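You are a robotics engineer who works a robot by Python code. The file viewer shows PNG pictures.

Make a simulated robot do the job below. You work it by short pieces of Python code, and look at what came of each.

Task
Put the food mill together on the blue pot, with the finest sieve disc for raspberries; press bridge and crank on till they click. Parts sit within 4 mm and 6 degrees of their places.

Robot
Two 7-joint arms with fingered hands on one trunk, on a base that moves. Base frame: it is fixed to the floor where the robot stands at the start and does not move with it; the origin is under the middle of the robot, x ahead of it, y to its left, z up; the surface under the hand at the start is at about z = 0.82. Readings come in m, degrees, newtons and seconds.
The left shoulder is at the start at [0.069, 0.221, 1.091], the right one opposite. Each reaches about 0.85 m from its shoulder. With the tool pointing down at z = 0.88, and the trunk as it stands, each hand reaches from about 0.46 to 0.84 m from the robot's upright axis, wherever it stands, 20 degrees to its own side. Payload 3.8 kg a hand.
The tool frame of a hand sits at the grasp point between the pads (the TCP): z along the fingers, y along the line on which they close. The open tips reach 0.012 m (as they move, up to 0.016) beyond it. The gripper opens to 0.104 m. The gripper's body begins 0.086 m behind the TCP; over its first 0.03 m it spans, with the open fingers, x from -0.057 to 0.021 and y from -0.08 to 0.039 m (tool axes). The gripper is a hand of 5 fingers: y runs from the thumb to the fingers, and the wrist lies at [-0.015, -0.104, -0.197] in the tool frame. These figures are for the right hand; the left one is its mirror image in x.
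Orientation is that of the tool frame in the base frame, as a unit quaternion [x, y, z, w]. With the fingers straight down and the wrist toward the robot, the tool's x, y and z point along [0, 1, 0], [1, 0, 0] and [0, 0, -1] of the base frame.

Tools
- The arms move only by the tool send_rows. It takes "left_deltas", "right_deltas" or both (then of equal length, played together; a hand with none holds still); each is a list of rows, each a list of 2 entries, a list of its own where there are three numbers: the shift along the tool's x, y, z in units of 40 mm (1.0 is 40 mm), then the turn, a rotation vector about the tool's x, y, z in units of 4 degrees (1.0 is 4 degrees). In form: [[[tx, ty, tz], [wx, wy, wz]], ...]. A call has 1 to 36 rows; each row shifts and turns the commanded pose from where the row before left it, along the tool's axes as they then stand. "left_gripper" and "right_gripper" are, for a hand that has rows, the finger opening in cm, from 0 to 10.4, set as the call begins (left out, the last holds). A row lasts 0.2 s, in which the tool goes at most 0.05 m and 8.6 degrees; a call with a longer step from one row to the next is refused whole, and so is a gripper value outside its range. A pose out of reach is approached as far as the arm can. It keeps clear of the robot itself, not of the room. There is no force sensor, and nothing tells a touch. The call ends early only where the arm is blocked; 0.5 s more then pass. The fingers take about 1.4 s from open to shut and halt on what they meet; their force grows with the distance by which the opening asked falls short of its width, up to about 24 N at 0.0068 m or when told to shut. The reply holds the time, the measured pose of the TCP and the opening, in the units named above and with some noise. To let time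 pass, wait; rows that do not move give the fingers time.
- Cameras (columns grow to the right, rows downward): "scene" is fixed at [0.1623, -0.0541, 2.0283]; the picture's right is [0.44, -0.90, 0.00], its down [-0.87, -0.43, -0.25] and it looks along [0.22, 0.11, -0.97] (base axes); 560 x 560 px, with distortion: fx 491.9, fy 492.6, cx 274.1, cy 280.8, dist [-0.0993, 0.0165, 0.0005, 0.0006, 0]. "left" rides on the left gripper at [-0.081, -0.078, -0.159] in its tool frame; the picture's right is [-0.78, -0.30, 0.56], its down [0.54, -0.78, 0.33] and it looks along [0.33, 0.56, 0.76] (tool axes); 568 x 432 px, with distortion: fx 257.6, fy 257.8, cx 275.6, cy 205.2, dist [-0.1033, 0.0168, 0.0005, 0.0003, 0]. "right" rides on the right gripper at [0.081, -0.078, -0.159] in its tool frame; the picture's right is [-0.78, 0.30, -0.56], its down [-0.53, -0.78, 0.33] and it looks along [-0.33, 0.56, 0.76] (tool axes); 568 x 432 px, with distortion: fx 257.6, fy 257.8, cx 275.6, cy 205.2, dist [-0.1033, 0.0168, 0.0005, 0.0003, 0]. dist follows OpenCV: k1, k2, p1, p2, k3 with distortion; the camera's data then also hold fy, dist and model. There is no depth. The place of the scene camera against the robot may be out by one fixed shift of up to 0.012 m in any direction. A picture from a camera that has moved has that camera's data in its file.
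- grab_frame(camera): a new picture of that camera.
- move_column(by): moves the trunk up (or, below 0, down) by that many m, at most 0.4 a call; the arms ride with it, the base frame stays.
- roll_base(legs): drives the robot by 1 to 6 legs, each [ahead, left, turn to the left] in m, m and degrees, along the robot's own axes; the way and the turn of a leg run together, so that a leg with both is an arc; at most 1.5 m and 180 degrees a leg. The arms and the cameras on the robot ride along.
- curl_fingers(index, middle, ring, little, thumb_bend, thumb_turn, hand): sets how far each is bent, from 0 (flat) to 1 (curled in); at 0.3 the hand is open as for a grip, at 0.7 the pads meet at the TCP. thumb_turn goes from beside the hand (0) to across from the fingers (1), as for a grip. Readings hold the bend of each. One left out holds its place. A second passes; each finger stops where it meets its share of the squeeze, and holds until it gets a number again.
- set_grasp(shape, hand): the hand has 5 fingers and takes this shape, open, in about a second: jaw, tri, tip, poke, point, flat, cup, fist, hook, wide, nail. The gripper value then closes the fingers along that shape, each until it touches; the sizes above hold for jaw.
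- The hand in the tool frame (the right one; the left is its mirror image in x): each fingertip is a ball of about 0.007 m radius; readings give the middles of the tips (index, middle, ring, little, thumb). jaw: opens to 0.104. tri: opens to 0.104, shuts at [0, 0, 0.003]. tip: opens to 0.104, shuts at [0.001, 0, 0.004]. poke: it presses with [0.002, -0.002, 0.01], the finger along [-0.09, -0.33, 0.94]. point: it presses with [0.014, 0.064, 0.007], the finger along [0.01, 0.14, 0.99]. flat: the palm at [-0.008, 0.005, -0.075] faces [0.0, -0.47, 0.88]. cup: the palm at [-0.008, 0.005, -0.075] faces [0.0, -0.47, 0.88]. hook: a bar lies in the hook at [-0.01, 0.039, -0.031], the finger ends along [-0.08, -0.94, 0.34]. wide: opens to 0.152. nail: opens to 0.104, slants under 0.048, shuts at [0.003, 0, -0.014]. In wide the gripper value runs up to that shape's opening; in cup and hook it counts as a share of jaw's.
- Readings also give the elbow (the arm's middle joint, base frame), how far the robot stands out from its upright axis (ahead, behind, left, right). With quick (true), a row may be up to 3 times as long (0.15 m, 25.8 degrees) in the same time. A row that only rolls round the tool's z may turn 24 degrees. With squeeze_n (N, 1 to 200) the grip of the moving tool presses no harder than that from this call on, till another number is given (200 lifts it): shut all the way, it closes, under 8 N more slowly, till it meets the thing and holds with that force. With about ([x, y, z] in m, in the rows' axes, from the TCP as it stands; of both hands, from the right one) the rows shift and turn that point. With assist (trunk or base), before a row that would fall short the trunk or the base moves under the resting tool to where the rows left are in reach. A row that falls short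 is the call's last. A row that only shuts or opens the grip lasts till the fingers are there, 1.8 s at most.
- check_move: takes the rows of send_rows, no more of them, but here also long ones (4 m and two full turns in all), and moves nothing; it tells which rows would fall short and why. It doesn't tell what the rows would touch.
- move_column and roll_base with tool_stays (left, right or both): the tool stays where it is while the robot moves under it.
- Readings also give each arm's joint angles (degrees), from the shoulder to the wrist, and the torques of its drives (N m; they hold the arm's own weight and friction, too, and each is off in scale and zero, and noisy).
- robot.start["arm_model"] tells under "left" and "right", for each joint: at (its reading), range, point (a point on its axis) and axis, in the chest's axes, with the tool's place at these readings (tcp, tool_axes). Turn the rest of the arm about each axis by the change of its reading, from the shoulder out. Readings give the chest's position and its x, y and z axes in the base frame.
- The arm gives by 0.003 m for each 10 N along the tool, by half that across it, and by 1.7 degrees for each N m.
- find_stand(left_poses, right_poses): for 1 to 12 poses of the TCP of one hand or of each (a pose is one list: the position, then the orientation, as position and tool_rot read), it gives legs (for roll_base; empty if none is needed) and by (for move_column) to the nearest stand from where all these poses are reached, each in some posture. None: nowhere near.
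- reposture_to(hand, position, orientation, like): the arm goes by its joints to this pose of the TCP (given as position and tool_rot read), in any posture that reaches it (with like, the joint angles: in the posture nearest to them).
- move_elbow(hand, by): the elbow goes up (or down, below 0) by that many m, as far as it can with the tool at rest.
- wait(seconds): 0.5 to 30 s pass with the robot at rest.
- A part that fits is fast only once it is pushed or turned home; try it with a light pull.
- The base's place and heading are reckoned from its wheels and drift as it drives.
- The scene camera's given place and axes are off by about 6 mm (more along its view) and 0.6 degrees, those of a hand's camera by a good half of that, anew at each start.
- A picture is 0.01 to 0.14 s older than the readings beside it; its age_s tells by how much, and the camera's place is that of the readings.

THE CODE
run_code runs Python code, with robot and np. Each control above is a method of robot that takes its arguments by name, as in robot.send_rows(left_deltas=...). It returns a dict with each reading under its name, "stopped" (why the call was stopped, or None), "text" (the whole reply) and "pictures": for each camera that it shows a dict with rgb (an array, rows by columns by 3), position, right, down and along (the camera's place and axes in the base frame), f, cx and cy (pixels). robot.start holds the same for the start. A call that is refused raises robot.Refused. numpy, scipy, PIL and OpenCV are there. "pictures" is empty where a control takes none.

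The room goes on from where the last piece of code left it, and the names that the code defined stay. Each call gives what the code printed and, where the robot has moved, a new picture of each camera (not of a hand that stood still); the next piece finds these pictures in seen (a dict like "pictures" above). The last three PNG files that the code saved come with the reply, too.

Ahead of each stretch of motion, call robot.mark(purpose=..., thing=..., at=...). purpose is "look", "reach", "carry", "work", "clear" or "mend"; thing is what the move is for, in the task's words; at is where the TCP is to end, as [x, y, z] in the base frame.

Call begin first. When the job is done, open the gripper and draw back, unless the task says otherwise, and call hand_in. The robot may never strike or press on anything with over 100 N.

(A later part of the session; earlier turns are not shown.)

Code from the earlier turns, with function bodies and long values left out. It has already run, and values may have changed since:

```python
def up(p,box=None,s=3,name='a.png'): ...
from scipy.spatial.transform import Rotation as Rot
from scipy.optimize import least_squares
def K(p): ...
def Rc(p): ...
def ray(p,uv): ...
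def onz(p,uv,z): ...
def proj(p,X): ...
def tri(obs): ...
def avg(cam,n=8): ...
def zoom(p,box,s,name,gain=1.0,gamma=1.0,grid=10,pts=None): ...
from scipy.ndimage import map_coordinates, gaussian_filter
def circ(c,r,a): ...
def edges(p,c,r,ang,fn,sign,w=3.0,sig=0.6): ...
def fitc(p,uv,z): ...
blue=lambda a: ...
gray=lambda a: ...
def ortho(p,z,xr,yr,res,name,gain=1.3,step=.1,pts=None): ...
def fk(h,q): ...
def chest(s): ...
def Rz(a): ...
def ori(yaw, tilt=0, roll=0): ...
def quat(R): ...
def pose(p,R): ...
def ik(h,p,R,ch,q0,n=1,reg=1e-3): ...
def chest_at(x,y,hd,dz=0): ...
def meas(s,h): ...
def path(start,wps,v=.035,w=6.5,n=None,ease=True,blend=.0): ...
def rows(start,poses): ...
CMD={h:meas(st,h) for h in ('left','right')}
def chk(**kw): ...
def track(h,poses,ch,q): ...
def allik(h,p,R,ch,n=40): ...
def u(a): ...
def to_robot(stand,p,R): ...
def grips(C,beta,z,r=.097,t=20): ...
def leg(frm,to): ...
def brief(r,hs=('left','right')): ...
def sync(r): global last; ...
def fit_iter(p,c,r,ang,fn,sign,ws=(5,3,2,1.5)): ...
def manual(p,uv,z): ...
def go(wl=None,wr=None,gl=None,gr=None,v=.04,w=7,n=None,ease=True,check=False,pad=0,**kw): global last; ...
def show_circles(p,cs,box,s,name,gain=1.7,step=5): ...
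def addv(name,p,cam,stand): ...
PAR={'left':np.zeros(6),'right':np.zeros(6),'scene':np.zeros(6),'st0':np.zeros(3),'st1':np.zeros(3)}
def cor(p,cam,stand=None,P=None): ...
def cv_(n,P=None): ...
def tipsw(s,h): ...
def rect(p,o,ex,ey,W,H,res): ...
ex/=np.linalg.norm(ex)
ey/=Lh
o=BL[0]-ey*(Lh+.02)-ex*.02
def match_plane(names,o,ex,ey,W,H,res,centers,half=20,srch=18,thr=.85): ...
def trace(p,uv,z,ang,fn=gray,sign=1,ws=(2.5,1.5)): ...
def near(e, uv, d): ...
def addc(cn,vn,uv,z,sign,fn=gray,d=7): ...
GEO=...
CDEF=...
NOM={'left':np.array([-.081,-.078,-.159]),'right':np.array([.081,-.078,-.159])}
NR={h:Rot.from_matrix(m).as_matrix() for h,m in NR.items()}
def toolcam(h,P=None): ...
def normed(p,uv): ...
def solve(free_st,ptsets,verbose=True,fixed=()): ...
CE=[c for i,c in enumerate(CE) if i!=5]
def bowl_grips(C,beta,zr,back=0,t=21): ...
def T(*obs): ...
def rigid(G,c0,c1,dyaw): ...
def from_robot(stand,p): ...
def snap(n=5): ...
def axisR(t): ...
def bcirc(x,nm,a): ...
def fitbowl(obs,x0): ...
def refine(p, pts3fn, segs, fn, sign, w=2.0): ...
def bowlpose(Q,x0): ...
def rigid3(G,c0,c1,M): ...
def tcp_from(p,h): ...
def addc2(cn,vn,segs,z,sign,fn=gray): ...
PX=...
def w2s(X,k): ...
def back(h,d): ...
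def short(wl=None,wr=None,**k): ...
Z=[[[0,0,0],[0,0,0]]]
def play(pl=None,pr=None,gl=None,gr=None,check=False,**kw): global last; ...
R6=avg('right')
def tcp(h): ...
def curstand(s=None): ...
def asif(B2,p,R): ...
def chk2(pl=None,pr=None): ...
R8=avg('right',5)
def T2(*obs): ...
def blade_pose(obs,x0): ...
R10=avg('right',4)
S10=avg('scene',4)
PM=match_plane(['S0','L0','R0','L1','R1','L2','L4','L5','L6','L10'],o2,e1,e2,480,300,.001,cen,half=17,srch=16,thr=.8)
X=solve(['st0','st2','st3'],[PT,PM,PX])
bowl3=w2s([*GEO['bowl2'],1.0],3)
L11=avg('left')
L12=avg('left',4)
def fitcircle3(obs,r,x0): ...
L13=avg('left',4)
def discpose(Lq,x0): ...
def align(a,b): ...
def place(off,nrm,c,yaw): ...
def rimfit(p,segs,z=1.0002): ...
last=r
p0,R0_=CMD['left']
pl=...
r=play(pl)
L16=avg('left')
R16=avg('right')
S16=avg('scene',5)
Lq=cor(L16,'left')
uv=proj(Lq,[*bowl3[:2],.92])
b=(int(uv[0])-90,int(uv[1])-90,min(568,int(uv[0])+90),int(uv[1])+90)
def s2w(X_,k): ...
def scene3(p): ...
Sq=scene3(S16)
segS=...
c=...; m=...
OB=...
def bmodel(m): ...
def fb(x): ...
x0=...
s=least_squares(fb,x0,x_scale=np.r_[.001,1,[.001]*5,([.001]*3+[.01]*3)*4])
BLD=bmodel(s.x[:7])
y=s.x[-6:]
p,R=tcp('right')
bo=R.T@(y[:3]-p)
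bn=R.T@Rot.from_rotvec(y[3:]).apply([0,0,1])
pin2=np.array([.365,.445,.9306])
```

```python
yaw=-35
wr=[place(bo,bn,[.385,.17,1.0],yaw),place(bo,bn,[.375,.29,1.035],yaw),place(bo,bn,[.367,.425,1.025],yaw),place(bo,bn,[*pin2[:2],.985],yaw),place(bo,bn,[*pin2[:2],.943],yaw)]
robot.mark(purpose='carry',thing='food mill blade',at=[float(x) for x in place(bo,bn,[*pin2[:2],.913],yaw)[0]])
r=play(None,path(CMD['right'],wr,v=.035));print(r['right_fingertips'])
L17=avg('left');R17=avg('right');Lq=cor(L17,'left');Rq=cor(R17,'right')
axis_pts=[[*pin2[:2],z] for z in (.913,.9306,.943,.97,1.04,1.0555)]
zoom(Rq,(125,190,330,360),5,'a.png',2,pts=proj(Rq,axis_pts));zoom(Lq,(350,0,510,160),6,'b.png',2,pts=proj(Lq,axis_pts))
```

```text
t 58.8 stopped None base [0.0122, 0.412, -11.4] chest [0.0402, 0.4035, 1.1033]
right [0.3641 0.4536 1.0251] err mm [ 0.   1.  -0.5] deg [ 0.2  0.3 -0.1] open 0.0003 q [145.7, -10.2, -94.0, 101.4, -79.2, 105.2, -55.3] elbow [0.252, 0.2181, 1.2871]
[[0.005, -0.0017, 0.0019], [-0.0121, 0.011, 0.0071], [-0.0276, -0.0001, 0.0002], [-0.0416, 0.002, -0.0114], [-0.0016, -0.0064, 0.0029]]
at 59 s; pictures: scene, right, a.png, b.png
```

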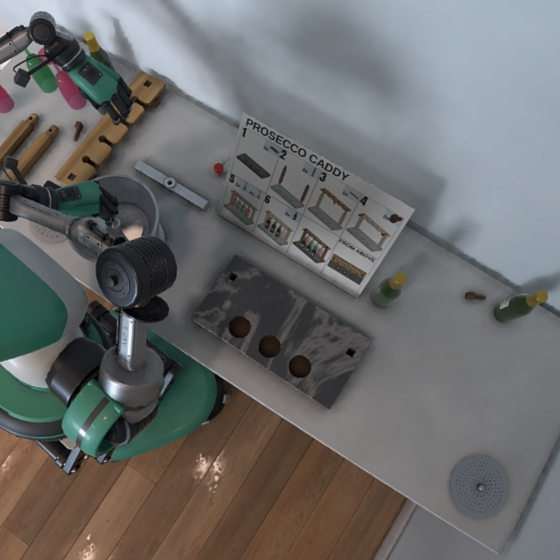

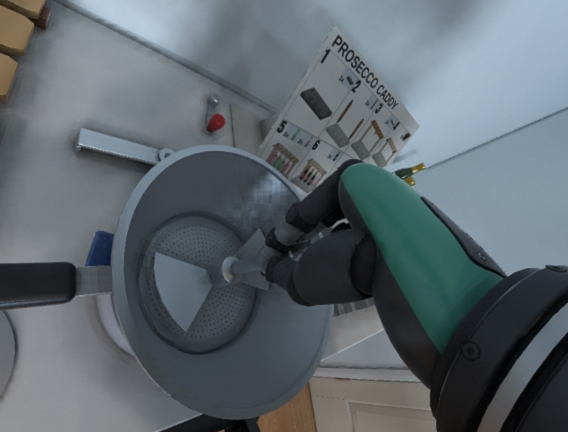

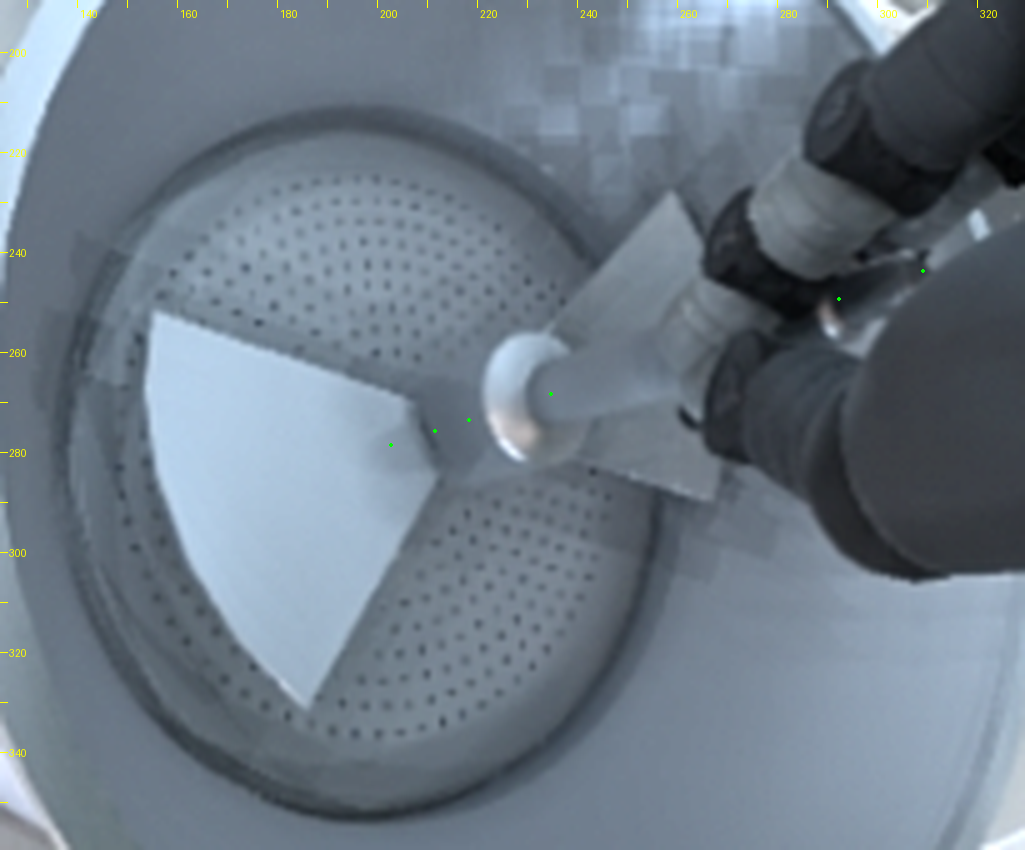

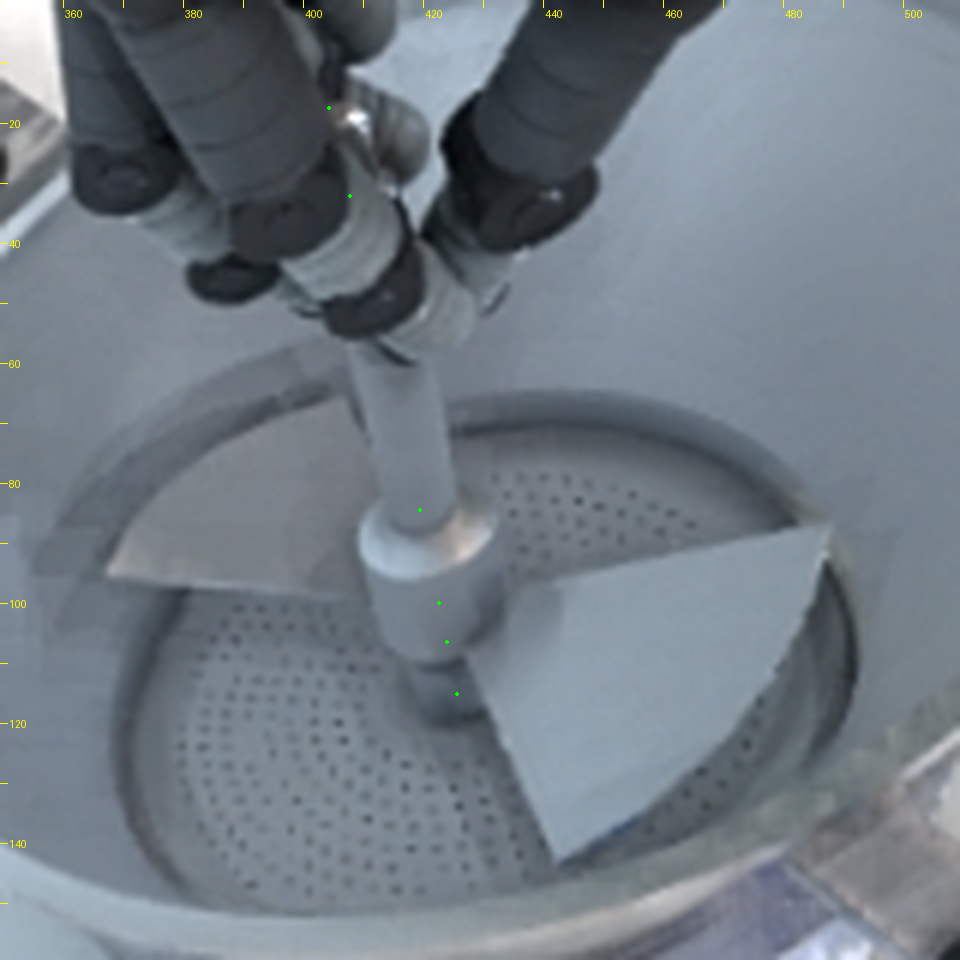

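```python
from scipy.ndimage import minimum_filter
def dots(p,c,z,r0,r1,thr=3):
    g=gray(p['rgb'].astype(float));d=gaussian_filter(g,.6)-gaussian_filter(g,1.8)
    ys,xs=np.where((d==minimum_filter(d,3))&(d<-thr));k=(xs>1)&(ys>1)&(xs<g.shape[1]-2)&(ys<g.shape[0]-2);ys=ys[k];xs=xs[k]
    dxx=d[ys,xs-1]-2*d[ys,xs]+d[ys,xs+1];dyy=d[ys-1,xs]-2*d[ys,xs]+d[ys+1,xs]
    uv=np.c_[xs+.5*(d[ys,xs-1]-d[ys,xs+1])/dxx,ys+.5*(d[ys-1,xs]-d[ys+1,xs])/dyy][np.minimum(dxx,dyy)>.45*np.maximum(dxx,dyy)]
    rr=np.hypot(*(onz(p,uv,z)[:,:2]-c[:2]).T);return uv[(rr>r0)&(rr<r1)]
q=cor(L11,'left');uv=dots(q,np.array([.672,.4406]),.8245,.012,.065)
rr=np.hypot(*(onz(q,uv,.8245)[:,:2]-[.672,.4406]).T);print(np.histogram(rr,np.arange(.012,.064,.001))[0])
def ringfit(p,c,z,rr_,tol=.002,thr=2):
    c=np.array(c[:2],float)
    for it in range(4):
        uv=dots(p,c,z,rr_-tol,rr_+tol*1.5,thr);q,m=fitc(p,uv,z);c=q[:2];rr_=q[2];tol=max(tol*.7,.0008)
    return q,m,len(uv),uv
rO=ringfit(q,[.672,.4406],.8245,rr[(rr>.054)&(rr<.061)].mean())[:3];print(rO)
for nm,p in (('L',Lq),('R',Rq)):
    for z in (.912,.915): print(nm,z,ringfit(p,pin2,z,rO[0][2])[:3])
oL=dict(A=(442.3,143.5),B=(487.5,86.5),C=(367.3,94.8),D=(407,65),hub=(420.6,87.5));oR=dict(A=(155.5,251.7),B=(186,331.5),C=(259,227.5),D=(267,289.5),hub=(232.7,269))
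for k in oL: print(k,tri([(Lq,oL[k]),(Rq,oR[k])]))
x0=np.r_[pin2[:2],.943,0,0,-.3]
for ob in ([(Lq,k,v) for k,v in oL.items()],[(Rq,k,v) for k,v in oR.items()],[(Lq,k,v) for k,v in oL.items()]+[(Rq,k,v) for k,v in oR.items()]):
    x,e=blade_pose(ob,x0);print(x[:3],np.degrees(x[3:]),e)
```

```text
[ 1  0  1  1  0  2 21  0  0  0  4 21  0  0  0 20 11  0  0  1 32  2  1  0  1 42  0  0  0  1 47  0  0  0 21 34  0  0  0 42 15  1  0  0 61  2  0  0  0  0  1]
(array([0.6722, 0.4405, 0.0567]), np.float64(7.653340392866498e-05), 63)
L 0.912 (array([0.3656, 0.4439, 0.0569]), np.float64(0.00020040950518918077), 29)
L 0.915 (array([0.3668, 0.4458, 0.0564]), np.float64(0.00019844353110895496), 29)
R 0.912 (array([0.3662, 0.4431, 0.0572]), np.float64(0.00010984314024606659), 58)
R 0.915 (array([0.366 , 0.4449, 0.0565]), np.float64(0.00010842457465904537), 58)
A (array([0.3901, 0.5035, 0.9428]), [array([-0.4, -0.4]), array([-0.7,  0.2])])
B (array([0.3238, 0.4935, 0.9592]), [array([-0.2, -0.2]), array([-0.4,  0.2])])
C (array([0.4054, 0.3972, 0.9612]), [array([-0.3, -0.4]), array([-0.5,  0.1])])
D (array([0.3398, 0.3882, 0.9446]), [array([-0.1, -0.1]), array([-0.2,  0.1])])
hub (array([0.3649, 0.4453, 0.966 ]), [array([-0.4, -0.5]), array([-0.8,  0.2])])
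[0.3647 0.446  0.9394] [ -0.1264   1.3157 -17.7675] [ 0.  -0.1  0.1  0.1  0.1  0.  -0.  -0.  -0.3 -0.1]
[0.3648 0.4464 0.9417] [  0.9758  -0.1397 -17.2271] [-0.4  0.   0.1 -0.2  0.2  0.2 -0.1 -0.2  0.1  0.2]
[0.3648 0.4455 0.9398] [  0.1539   0.305  -17.4185] [-0.  -0.9 -0.1 -0.4 -0.3 -0.5 -0.6  0.2 -0.4 -0.7 -0.5  0.4 -0.6 -0.9 -0.3  0.6 -0.1 -0.1 -0.6  0.1]
at 59 s; pictures: none, as the robot has not moved
```

```python
p0,R0_=CMD['right'];dxy=np.array([.3659-.3648,.4448-.4455,0])
r=play(None,[(p0+dxy+[0,0,-z],R0_) for z in (.004,.010,.016,.022,.0275)]);print(r['right_fingertips'])
L18=avg('left');R18=avg('right');Lq=cor(L18,'left');Rq=cor(R18,'right')
xe=np.r_[.3659,.4448,.913,0,0,x[5]]
def bpts(x): return np.array([x[:3]+Rot.from_rotvec(x[3:]).apply(v) for v in BLD.values()])
zoom(Rq,(125,190,330,360),5,'a.png',2,pts=proj(Rq,bpts(xe)));zoom(Lq,(350,0,510,160),6,'b.png',2,pts=proj(Lq,bpts(xe)))
```

```text
t 60.2 stopped None base [0.0122, 0.412, -11.4] chest [0.0402, 0.4035, 1.1033]
right [0.365  0.4519 0.9977] err mm [-0.2  0.  -0.4] deg [ 0.2  0.3 -0.1] open 0.0003 q [143.7, -11.2, -96.5, 103.1, -80.8, 103.1, -52.7] elbow [0.259, 0.2182, 1.2797]
[[0.005, -0.0017, 0.0019], [-0.0121, 0.011, 0.0071], [-0.0276, -0.0001, 0.0002], [-0.0416, 0.002, -0.0114], [-0.0016, -0.0064, 0.0029]]
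at 60 s; pictures: scene, right, a.png, b.png
```

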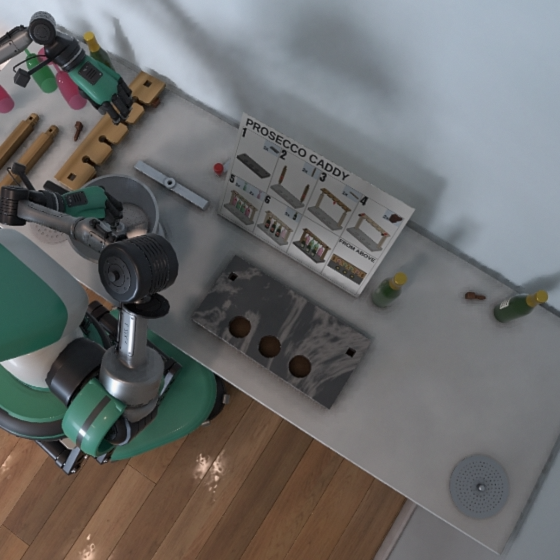

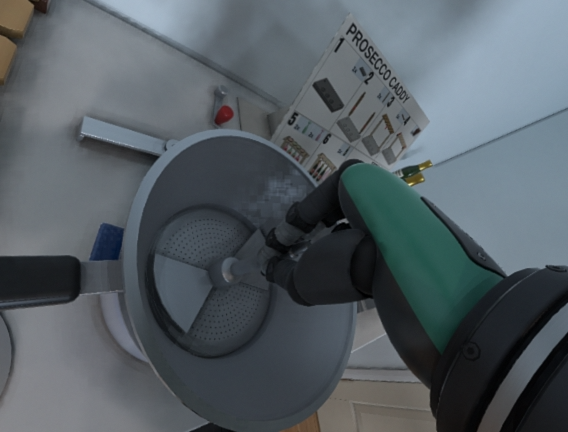

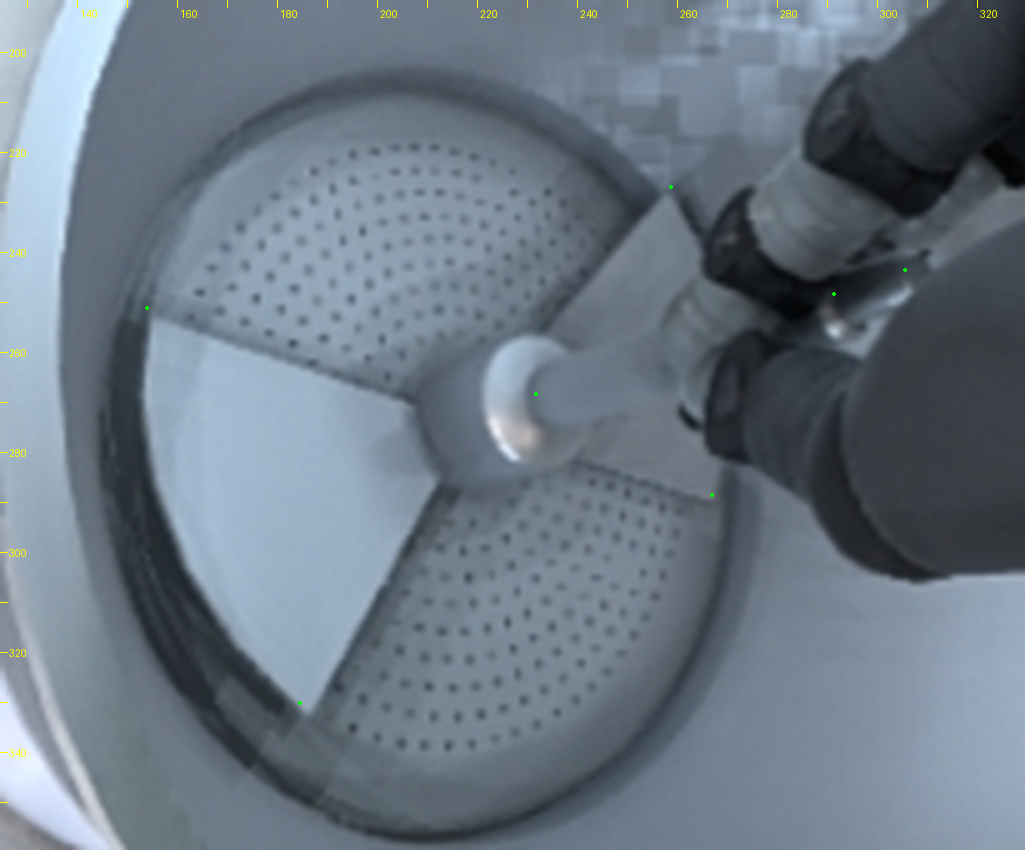

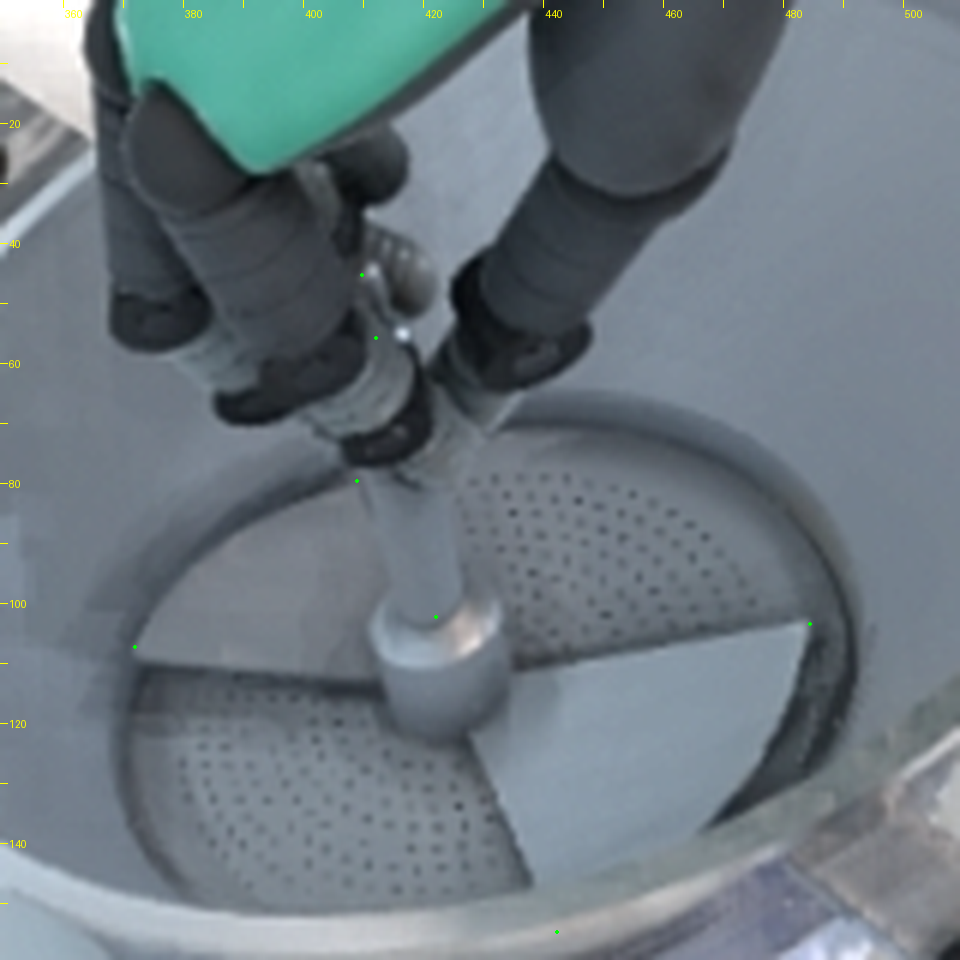

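```python
# bridge in this stand's frame from the close left views
for nm,p,uvc,uvh in [('L11',cor(L11,'left'),[(455.3,265),(480,244.3),(507.5,269),(484,290.2),(462,283),(500,253)],[(468.5,266),(479,256.5),(492.3,267.5),(482,277.3)])]:
    for z in (.846,.848,.85): print(z,manual(p,uvc,z),manual(p,uvh,z))
    print(onz(p,[(472.5,120.3),(509.5,118.5),(456.5,281),(499.5,290)],.84))
print(w2s(X[-len(PX)+2],3))
print(tri([(cor(L11,'left'),(480.6,266.8)),(cor(L16,'left'),(331,213.5))]))
zoom(L16,(295,155,385,290),8,'a.png',2)
boss=np.array([.5455,.434,.848])
Rg=ori(-108);gB=np.r_[boss[:2],.8505]-.0025*Rg[:,0]
p0,R0_=CMD['right']
for tp,yw in [((.37,.21,1.08),15),((.38,.21,1.07),5),((.40,.2,1.06),20)]:
    pr=path(CMD['right'],[(p0+[0,0,.03],R0_),(p0+[0,-.015,.075],R0_),(tp,ori(yw))],v=.035)
    pl=path(CMD['left'],[(gB+[.004,.02,.12],Rg),(gB+[0,0,.05],Rg)],v=.03)
    play(pl+path(pl[-1],[(gB,Rg)]),pr,check=True)
    q=dict(R18);R=ori(yw);q['position']=np.array(tp)+R@NOM['right'];q['right'],q['down'],q['along']=(R@NR['right']).T;print(proj(q,[[.365,.445,1.02]]))
```

```text
0.846 [0.5462 0.433  0.0142] [0.5462 0.4329 0.0064]
0.848 [0.5463 0.4333 0.0141] [0.5464 0.4332 0.0064]
0.85 [0.5465 0.4336 0.0139] [0.5465 0.4335 0.0063]
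[[0.5475 0.3214 0.84  ]
 [0.524  0.3239 0.84  ]
 [0.5591 0.4428 0.84  ]
 [0.5354 0.4452 0.84  ]]
[0.546  0.4348 0.8477]
(array([0.5466, 0.4327, 0.8407]), [array([-1.7,  0.7]), array([ 0.2, -0.6])])
12 right hand would fall short: row 5, 6, 7, 8, 9, 10, 11, 12 (row 5: the arm would meet the robot's body; short by 0.012 m and 4.0 degrees; another posture of the arm reaches the last pose; with assist the robot looks for a place from which the rows are in reach)
left fingertips at the last pose, as now bent (base frame): [[0.532, 0.416, 0.847], [0.548, 0.411, 0.847], [0.564, 0.405, 0.851], [0.577, 0.4, 0.863], [0.55, 0.453, 0.848]]
right fingertips at the last pose, as now bent (base frame): [[0.
[41.4335 74.055 ]
10 right hand would fall short: row 5, 6, 7, 8, 9, 10 (row 5: the arm would meet the robot's body; short by 0.023 m and 6.0 degrees; another posture of the arm reaches the last pose; with assist the robot looks for a place from which the rows are in reach)
left fingertips at the last pose, as now bent (base frame): [[0.532, 0.416, 0.847], [0.548, 0.411, 0.847], [0.564, 0.405, 0.851], [0.577, 0.4, 0.863], [0.55, 0.453, 0.848]]
right fingertips at the last pose, as now bent (base frame): [[0.377, 0.2
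[-26.5292  93.8237]
12 right hand would fall short: row 5, 6, 7, 8, 9, 10, 11, 12 (row 5: the arm would meet the robot's body; short by 0.017 m and 6.0 degrees; another posture of the arm reaches the last pose; with assist the robot looks for a place from which the rows are in reach)
left fingertips at the last pose, as now bent (base frame): [[0.532, 0.416, 0.847], [0.548, 0.411, 0.847], [0.564, 0.405, 0.851], [0.577, 0.4, 0.863], [0.55, 0.453, 0.848]]
right fingertips at the last pose, as now bent (base frame): [[0.
[15.7713 47.2237]
at 60 s; pictures: scene, a.png
```

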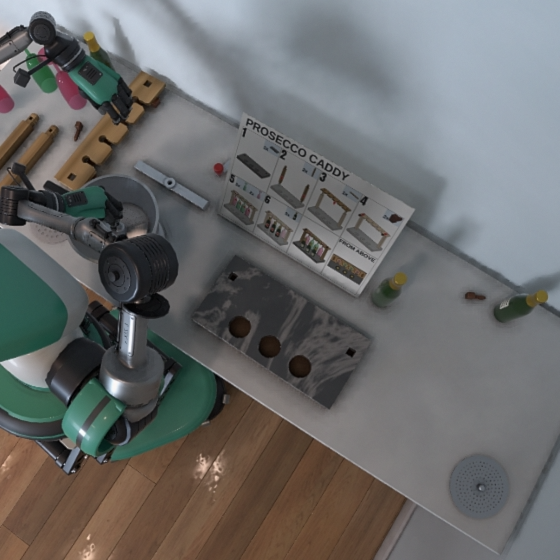

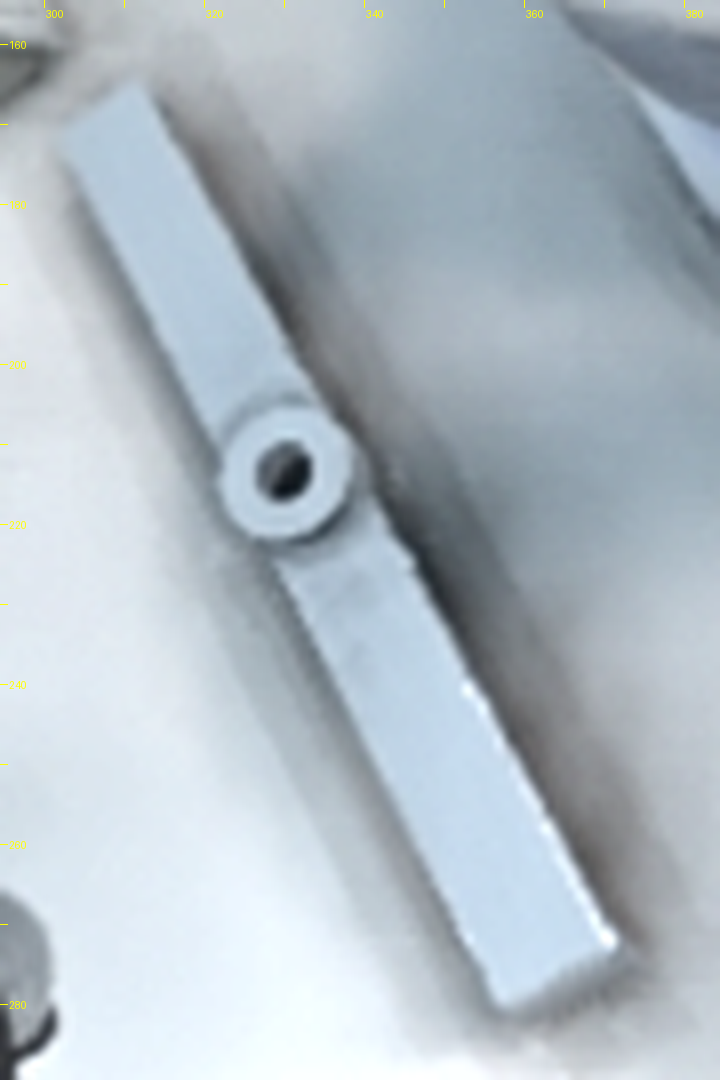

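```python
def camat(h,p,R):
    q=dict(R18);q['position']=np.array(p)+R@NOM[h];q['right'],q['down'],q['along']=(R@NR[h]).T;return q
for tp,yw,ti,ro in [((.42,.24,1.08),-20,0,30),((.42,.24,1.08),-10,10,30),((.42,.24,1.08),-20,10,45),((.44,.22,1.08),0,10,20),((.42,.22,1.06),-30,10,45)]:
    R=ori(yw,ti,ro)
    pr=path(CMD['right'],[(p0+[0,0,.03],R0_),(p0+[.005,-.01,.07],R0_),((.41,.33,1.08),ori(-33,5,ro*.4)),(tp,R)],v=.035)
    q=camat('right',tp,R);print(tp,yw,ti,ro,R[:,2].round(2),q['position'].round(2),proj(q,[[.365,.445,1.02]]).round(),chk2(None,pr)[:90])
```

```text
(0.42, 0.24, 1.08) -20 0 30 [ 0.17  0.47 -0.87] [0.34 0.26 1.26] [ 25. 339.] every row is in reach
(0.42, 0.24, 1.08) -10 10 30 [ 0.23  0.47 -0.85] [0.31 0.25 1.24] [ 14. 300.] every row is in reach
(0.42, 0.24, 1.08) -20 10 45 [ 0.36  0.62 -0.7 ] [0.3  0.22 1.23] [ 49. 359.] right hand would fall short: row 11, 12 (row 11: joint 4 at its end (1 is at the shoulder)
(0.44, 0.22, 1.08) 0 10 20 [ 0.16  0.34 -0.93] [0.33 0.24 1.24] [-42. 252.] every row is in reach
(0.42, 0.22, 1.06) -30 10 45 [ 0.46  0.55 -0.7 ] [0.3  0.23 1.21] [ -8. 406.] right hand would fall short: row 10, 11, 12 (row 10: joint 4 at its end (1 is at the shoul
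at 60 s; pictures: scene
```

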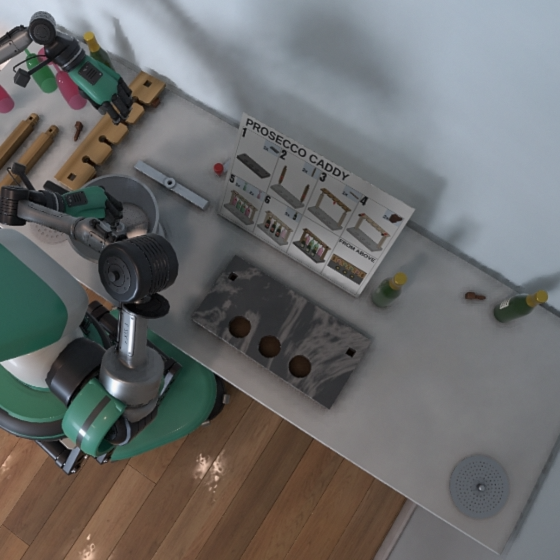

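```python
np.random.seed(1);cands=[];ch=chest(last)
for i in range(4000):
    tp=np.random.uniform([.38,.14,.98],[.52,.25,1.12]);a=np.random.uniform([-35,-15,20],[25,30,70]);R=ori(*a)
    q=camat('right',tp,R);uv=proj(q,[[.365,.445,1.02]])
    if 90<uv[0]<230 and 90<uv[1]<340: cands.append((np.degrees((Rot.from_matrix(R)*Rot.from_matrix(R0_).inv()).magnitude()),tp,a,uv,q['position']))
cands.sort(key=lambda c:c[0]);print(len(cands));n=0
for ang,tp,a,uv,cpos in cands[:45]:
    pr=path(CMD['right'],[(p0+[0,0,.03],R0_),(p0+[.005,-.01,.07],R0_),((.42,.33,1.08),ori(-30,5,a[2]*.3)),(tp,ori(*a))],v=.035)
    t=chk2(None,pr)
    if t.startswith('every'): print(round(ang),tp.round(2),a.round(),uv.round(),cpos.round(2),len(pr));n+=1
    if n>9: break
```

```text
546
57 [0.41 0.25 1.1 ] [ 3. -3. 33.] [ 91. 250.] [0.34 0.22 1.29] 13
58 [0.38 0.24 1.07] [  8. -14.  29.] [ 93. 189.] [0.35 0.23 1.26] 14
58 [0.44 0.22 1.11] [ -8. -12.  42.] [ 94. 314.] [0.39 0.18 1.3 ] 13
58 [0.39 0.21 1.09] [-15. -12.  44.] [ 93. 294.] [0.33 0.17 1.27] 13
61 [0.38 0.22 1.09] [-9. -5. 45.] [101. 277.] [0.31 0.18 1.26] 13
61 [0.45 0.24 1.08] [ -4. -12.  44.] [ 93. 315.] [0.41 0.19 1.27] 14
64 [0.42 0.24 1.08] [-13.  -3.  51.] [ 97. 335.] [0.34 0.19 1.24] 13
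64 [0.4  0.24 1.1 ] [-2. -3. 46.] [118. 276.] [0.33 0.18 1.27] 14
64 [0.42 0.22 1.11] [-4. -8. 47.] [112. 299.] [0.36 0.16 1.29] 14
65 [0.4  0.19 1.11] [18. -7. 28.] [ 95. 171.] [0.34 0.17 1.3 ] 15
at 60 s; pictures: scene
```

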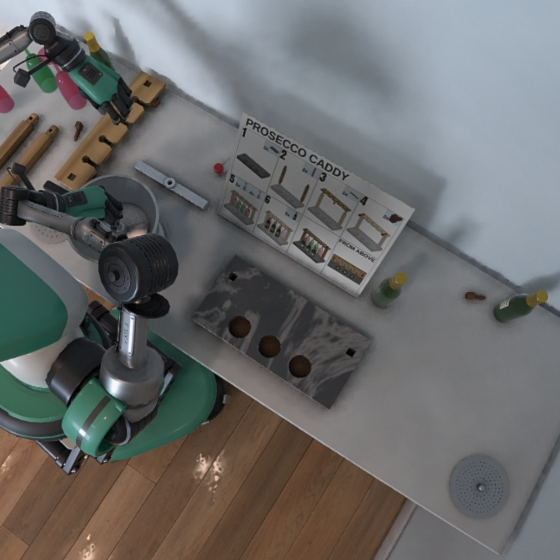

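```python
boss=np.array([.5463,.4333,.848]);gB=np.r_[boss[:2],.8505]-.0025*Rg[:,0]
park=((.41,.22,1.08),ori(-8,-5,48))
pr=path(CMD['right'],[(p0+[0,0,.03],R0_),(p0+[.005,-.01,.07],R0_),((.42,.33,1.08),ori(-30,5,14)),park],v=.035)
pl=path(CMD['left'],[(gB+[.004,.025,.12],Rg),(gB+[0,0,.045],Rg)],v=.03)
pl=[CMD['left']]*3+pl
print(chk2(pl,pr))
robot.mark(purpose='clear',thing='food mill blade',at=list(park[0]))
r=robot.send_rows(right_deltas=Z,right_gripper=3.6);last=r
robot.mark(purpose='reach',thing='bridge',at=[float(x) for x in gB])
r=play(pl,pr,gl=4.4);print(r['left_fingertips'])
L19=avg('left');R19=avg('right');S19=avg('scene',5);Lq=cor(L19,'left');Rq=cor(R19,'right')
zoom(Lq,(230,120,400,370),4.5,'a.png',1.8,pts=proj(Lq,circ(boss,.0141,np.radians(np.arange(0,360,15.)))))
axis_pts=[[.3659,.4448,z] for z in (.913,.9396,1.0123,1.0255)]
zoom(Rq,(0,180,230,400),4.5,'b.png',1.8,pts=proj(Rq,axis_pts))
zoom(S19,(60,165,175,285),8,'c.png',1.5,pts=proj(scene3(S19),axis_pts))
```

```text
every row is in reach
t 64.9 stopped None base [0.0122, 0.412, -11.4] chest [0.0409, 0.4026, 1.1018]
left [0.5431 0.4337 0.8955] err mm [-0.8 -0.4 -0. ] deg [0.  0.  0.1] open 0.0428 q [-54.6, 134.1, 57.9, 92.0, 142.5, -58.8, -71.7] elbow [0.3678, 0.759, 1.1664]
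right [0.4102 0.2191 1.0802] err mm [ 0.2 -0.9  0.2] deg [-0.2  0.1 -0.1] open 0.0349 q [123.0, 81.8, -88.3, 133.2, -75.3, 50.3, -110.0] elbow [0.0407, -0.1134, 1.1215]
[[-0.0057, 0.0282, 0.0039], [0.0116, 0.0286, 0.0037], [0.0285, 0.0291, -0.0004], [0.0426, 0.0313, -0.0115], [-0.0005, -0.0292, 0.0025]]
at 65 s; pictures: scene, right, left, a.png, b.png, c.png
```

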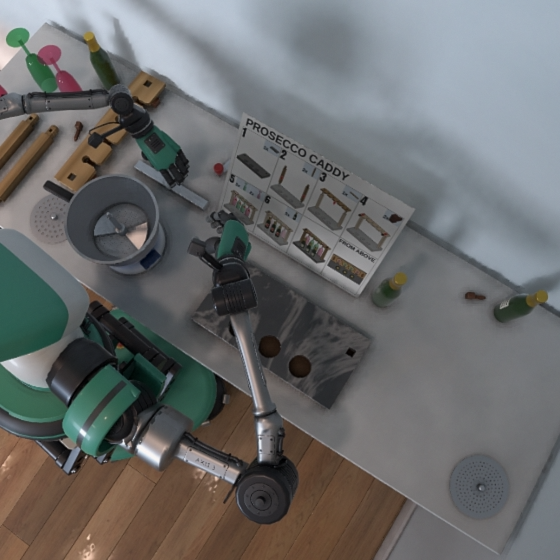

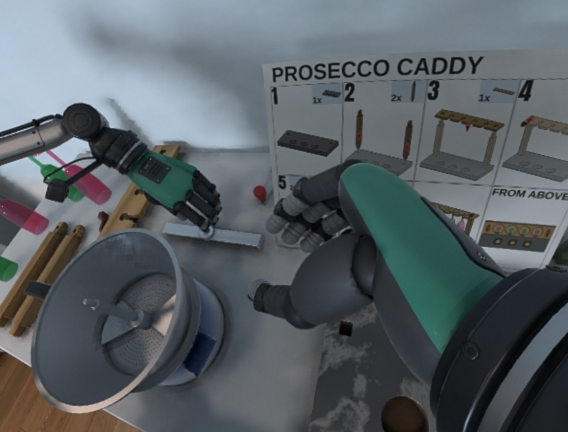

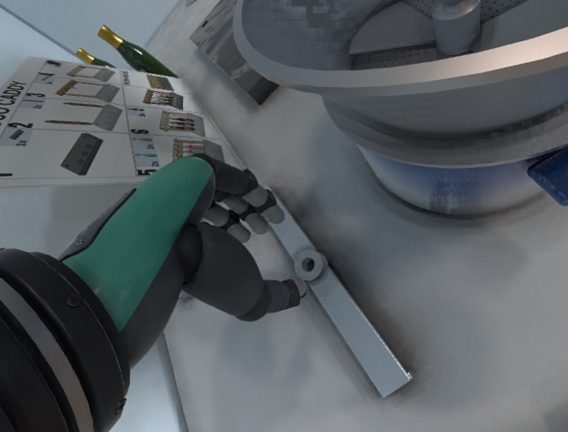

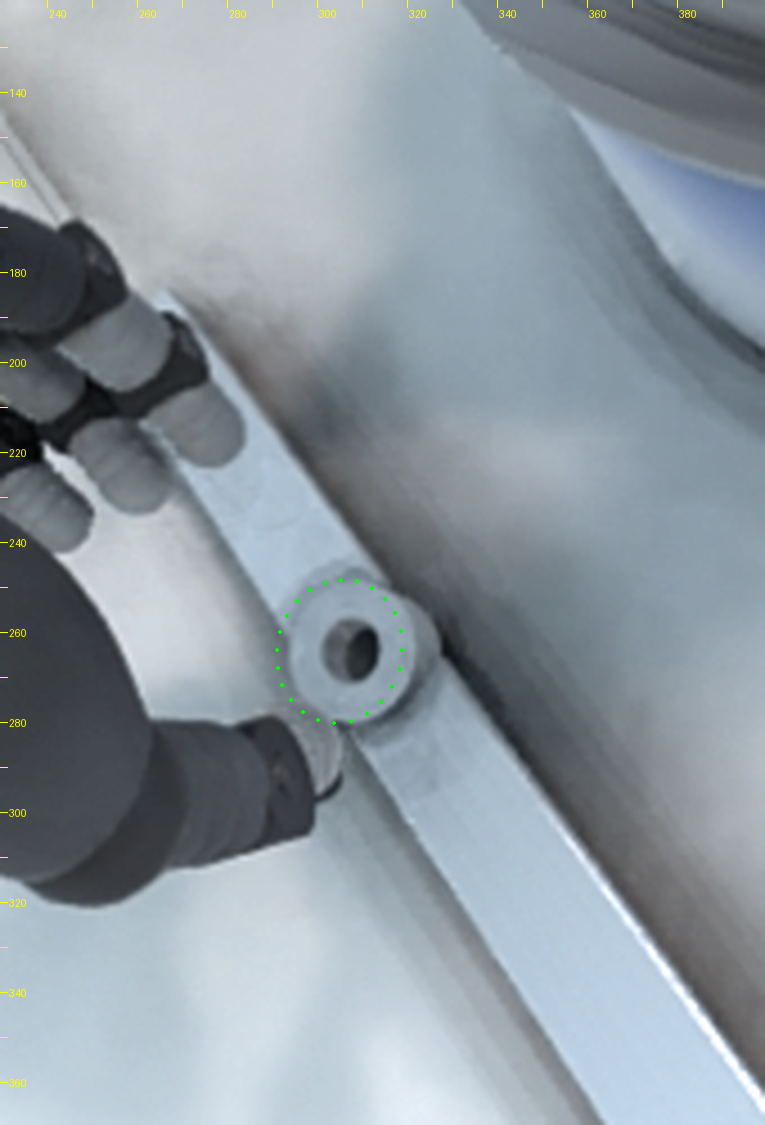

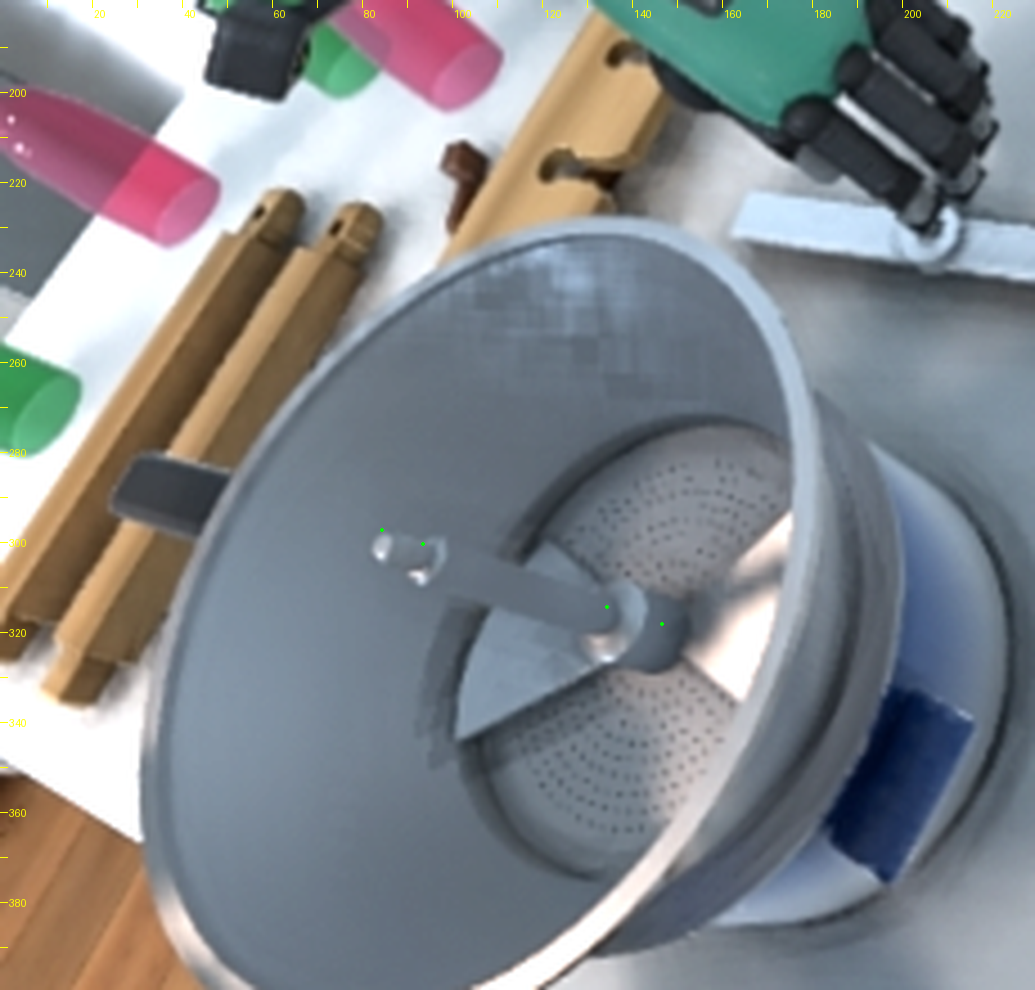

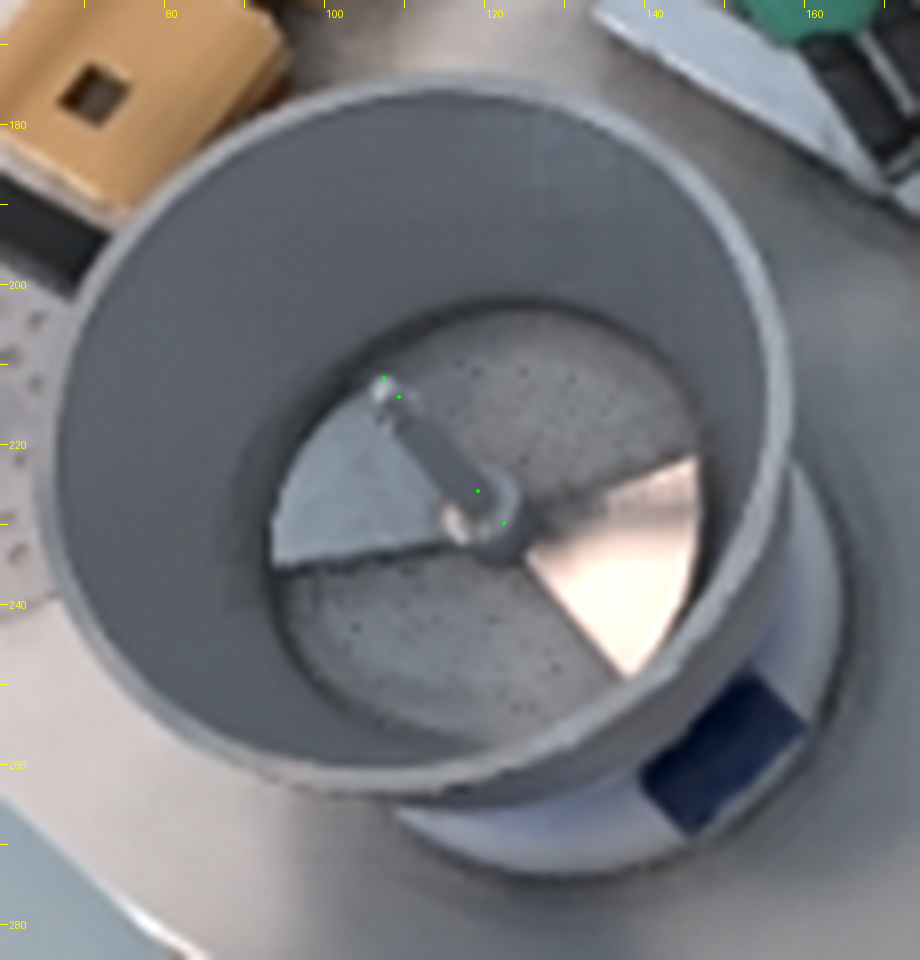

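```python
for n,p in (('L12',L12),('L13',L13),('L16',L16),('L19',L19)): addv(n,p,'left',3)
addv('R19',R19,'right',3)
GEO['boss']=np.array([.544,.433]);GEO['zb']=np.array([.848]);GEO['rb']=np.array([.0141]);GEO['rbh']=np.array([.0064])
CDEF['boss']=('boss','zb','rb');CDEF['bh']=('boss','zb','rbh')
CE+=[('boss','L11',np.array([(455.3,265),(480,244.3),(507.5,269),(484,290.2),(462,283),(500,253)],float)),
     ('boss','L19',np.array([(293.3,264),(298,252.5),(308,248.3),(318,253),(321.7,263),(317,275.5),(307,280.3),(297,275.5)],float))]
PX[2]+=[('L11',(480.6,266.8)),('L19',(307.4,264.1)),('L16',(330,213.2))]
PX[4]+=[('L11',(472.5,120.3)),('L16',(301.3,171))];PX[5]+=[('L11',(509.5,118.5)),('L16',(311.5,164))]
PX[6]+=[('L16',(357,281))];PX[7]+=[('L16',(372,272.5))]
PX[1]+=[('L11',(352.5,139))];PX[3]+=[('L11',(296.5,145))]
cen=[(a_,b_) for a_ in range(35,420,47) for b_ in (40,65,110,150,190,240,285)]
PT=match_plane(['S','L0','R0','L1','R1','R4','L4','L5','R5','L6','L10','L16','R19','L14'],o,ex,ey,500,370,.001,cen)
zoom(L19,(365,345,430,410),12,'a.png',1.8,grid=5)
X=solve(['st0','st2','st3'],[PT,PM,PX]);print(np.array([w2s(x_,3) for x_ in X[-len(PX):]]),w2s([*GEO['boss'],GEO['zb'][0]],3))
for z in (.844,.846,.848): print(z,manual(cor(L19,'left'),CE[-1][2],z),manual(cor(L11,'left'),CE[-2][2],z))
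```

```text
{'pts': 1.16, 'ri/R2/0': 0.19, 'ri/R2/1': 0.51, 'rh/R2/2': 0.12, 'ri/L2/3': 0.22, 'ri/L2/4': 0.95, 'rf/L2/5': 0.69, 'ri/R1/6': 0.16, 'rh/R1/7': 0.3, 'rf/R1/8': 0.9, 'ro/S/9': 0.46, 'ro/R1/10': 0.32, 'disc/L0/11': 0.23, 'disc/R0/12': 0.15, 'disc/S0/13': 0.17, 'pot/L0/14': 0.35, 'pot/S0/15': 0.34, 'pi/R4/16': 0.38, 'pi/L4/17': 0.34, 'pi/L0/18': 0.18, 'disc/R4/19': 0.22, 'ri2/L10/20': 0.8, 'rh2/L10/21': 0.12, 'ri2/L6/22': 0.62, 'ri2/S10/23': 0.21, 'disc/L10/24': 0.42, 'disc/L11/25': 0.33, 'ri2/L14/26': 1.63, 'boss/L11/27': 1.23, 'boss/L19/28': 0.74, 'tips': 1.41, 'prior': 0.64}
left [ 1.1  0.7  1.5 -1.8 -2.7  7.3] +- [0.3 0.3 0.3 0.6 0.6 0.5]
right [ 0.5 -1.7  5.1 -0.   4.4 -0.9] +- [0.3 0.4 0.3 0.8 0.7 0.5]
scene [ 1.9  7.7 17.8  1.6  4.6 -7.3] +- [2.1 1.9 0.8 1.6 1.8 1. ]
st0 [-1.7 -2.8  5.9] +- [0.3 0.7 1.1]
st2 [-2.7 -0.2  1.7] +- [0.3 0.7 1.1]
st3 [-2.6 -0.4 -2.3] +- [0.4 0.7 1.1]
{'bowl': ([0.3202, -0.361], [0.2, 0.2]), 'zrim': ([0.9127], [0.3]), 'ri': ([0.1005], [0.1]), 'ro': ([0.1071], [0.2]), 'zh': ([0.8233], [0.7]), 'rh': ([0.0598], [0.2]), 'zf': ([0.8335], [0.8]), 'rf': ([0.0904], [0.4]), 'disc': ([0.6706, 0.4384], [0.6, 0.4]), 'zd': ([0.824], [0.6]), 'rd': ([0.0702], [0.1]), 'pot': ([0.3642, 0.4424], [0.5, 0.4]), 'zp': ([0.918], [0.9]), 'rp': ([0.0831], [0.2]), 'rpi': ([0.0801], [0.1]), 'zpi': ([0.9194], [0.4]), 'bowl2': ([0.3618, 0.4428], [0.5, 0.4]), 'zrim2': ([1.0012], [0.4]), 'zh2': ([0.9061], [2.4]), 'bowl2h': ([0.3619, 0.4425], [0.6, 0.6]), 'boss': ([0.5447, 0.4302], [0.6, 0.6]), 'zb': ([0.8411], [1.0]), 'rb': ([0.0145], [0.2]), 'rbh': ([-2.9873], [0.0])}
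[[ 0.6724  0.4407  0.8418]
 [ 0.6361  0.3373  0.858 ]
 [ 0.5464  0.4336  0.8462]
 [ 0.7095  0.3198  0.8375]
 [ 0.5474  0.3217  0.8396]
 [ 0.5244  0.3243  0.8396]
 [ 0.5701  0.5439  0.8388]
 [ 0.5463  0.5456  0.8392]
 [ 0.6285 -0.2849  0.9344]] [0.5463 0.4319 0.8411]
0.844 [0.5452 0.4329 0.0143] [0.5468 0.4326 0.0143]
0.846 [0.5447 0.4339 0.0142] [0.547  0.4329 0.0141]
0.848 [0.5442 0.4348 0.014 ] [0.5471 0.4332 0.014 ]
at 65 s; pictures: a.png
```

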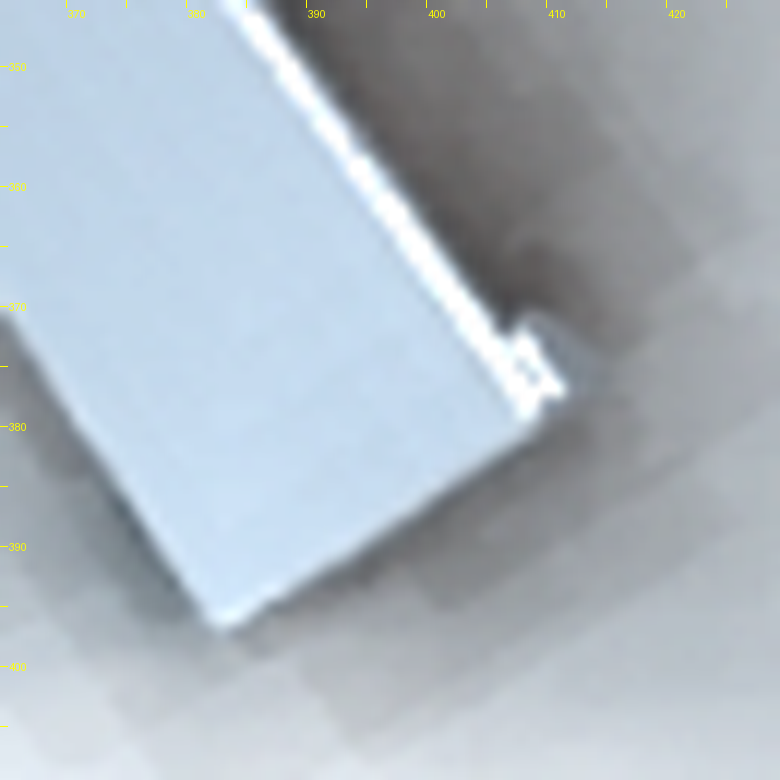

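```python
Lq=cor(L19,'left');print(onz(Lq,[(382.7,397),(408,379.3)],.8393))
err=tcp('left')[0]-CMD['left'][0];print(err*1000)
gB=np.array([.545,.4336,.8492])-.0025*Rg[:,0]
r=play(path(CMD['left'],[(gB-np.r_[err[:2]*.6,0],Rg)],v=.018),gl=3.8)
print((tcp('left')[0]-gB)*1000,r['left_fingertips'])
La=avg('left',3)
r=robot.send_rows(left_deltas=Z,left_gripper=2.05,squeeze_n=18);last=r
brief(r,['left']);print(r['left_fingertips'],r['left_bend'])
L20=avg('left',5);R20=avg('right',5)
zoom(La,(210,170,350,330),6,'a.png',1.8);zoom(L20,(210,170,350,330),6,'b.png',1.8);zoom(R20,(140,170,280,270),7,'c.png',1.8)
```

```text
[[0.5668 0.5436 0.8393]
 [0.5447 0.5453 0.8393]]
[-1.2676  0.0284 -0.6961]
t 66.2 stopped None base [0.0122, 0.412, -11.4] chest [0.0405, 0.4025, 1.1019]
left [0.545  0.4325 0.851 ] err mm [ 1.6 -1.9  1.8] deg [0.  0.  0.1] open 0.0385 q [-59.6, 135.0, 56.9, 91.1, 141.4, -54.7, -74.5] elbow [0.3749, 0.7524, 1.15]
[ 2.7144 -0.4517  0.9895] [[-0.0054, 0.0257, 0.0046], [0.0111, 0.0257, 0.0043], [0.0266, 0.0274, 0.0], [0.0435, 0.0293, -0.0117], [-0.001, -0.0264, 0.0036]]
t 66.9 stopped None base [0.0122, 0.412, -11.4] chest [0.0406, 0.4025, 1.1018]
left [0.545  0.4322 0.8514] err mm [ 1.6 -2.2  2.2] deg [-0.1  0.   0.1] open 0.0291 q [-59.6, 134.9, 57.0, 91.1, 141.5, -54.7, -74.6] elbow [0.3749, 0.7524, 1.15]
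[[-0.0058, 0.0219, 0.0036], [0.0109, 0.0195, 0.004], [0.0276, 0.019, -0.0007], [0.0431, 0.0212, -0.0118], [0.0, -0.0228, 0.0032]] [0.59, 0.6, 0.61, 0.61, 0.58, 1.0]
at 67 s; pictures: scene, left, a.png, b.png, c.png
```

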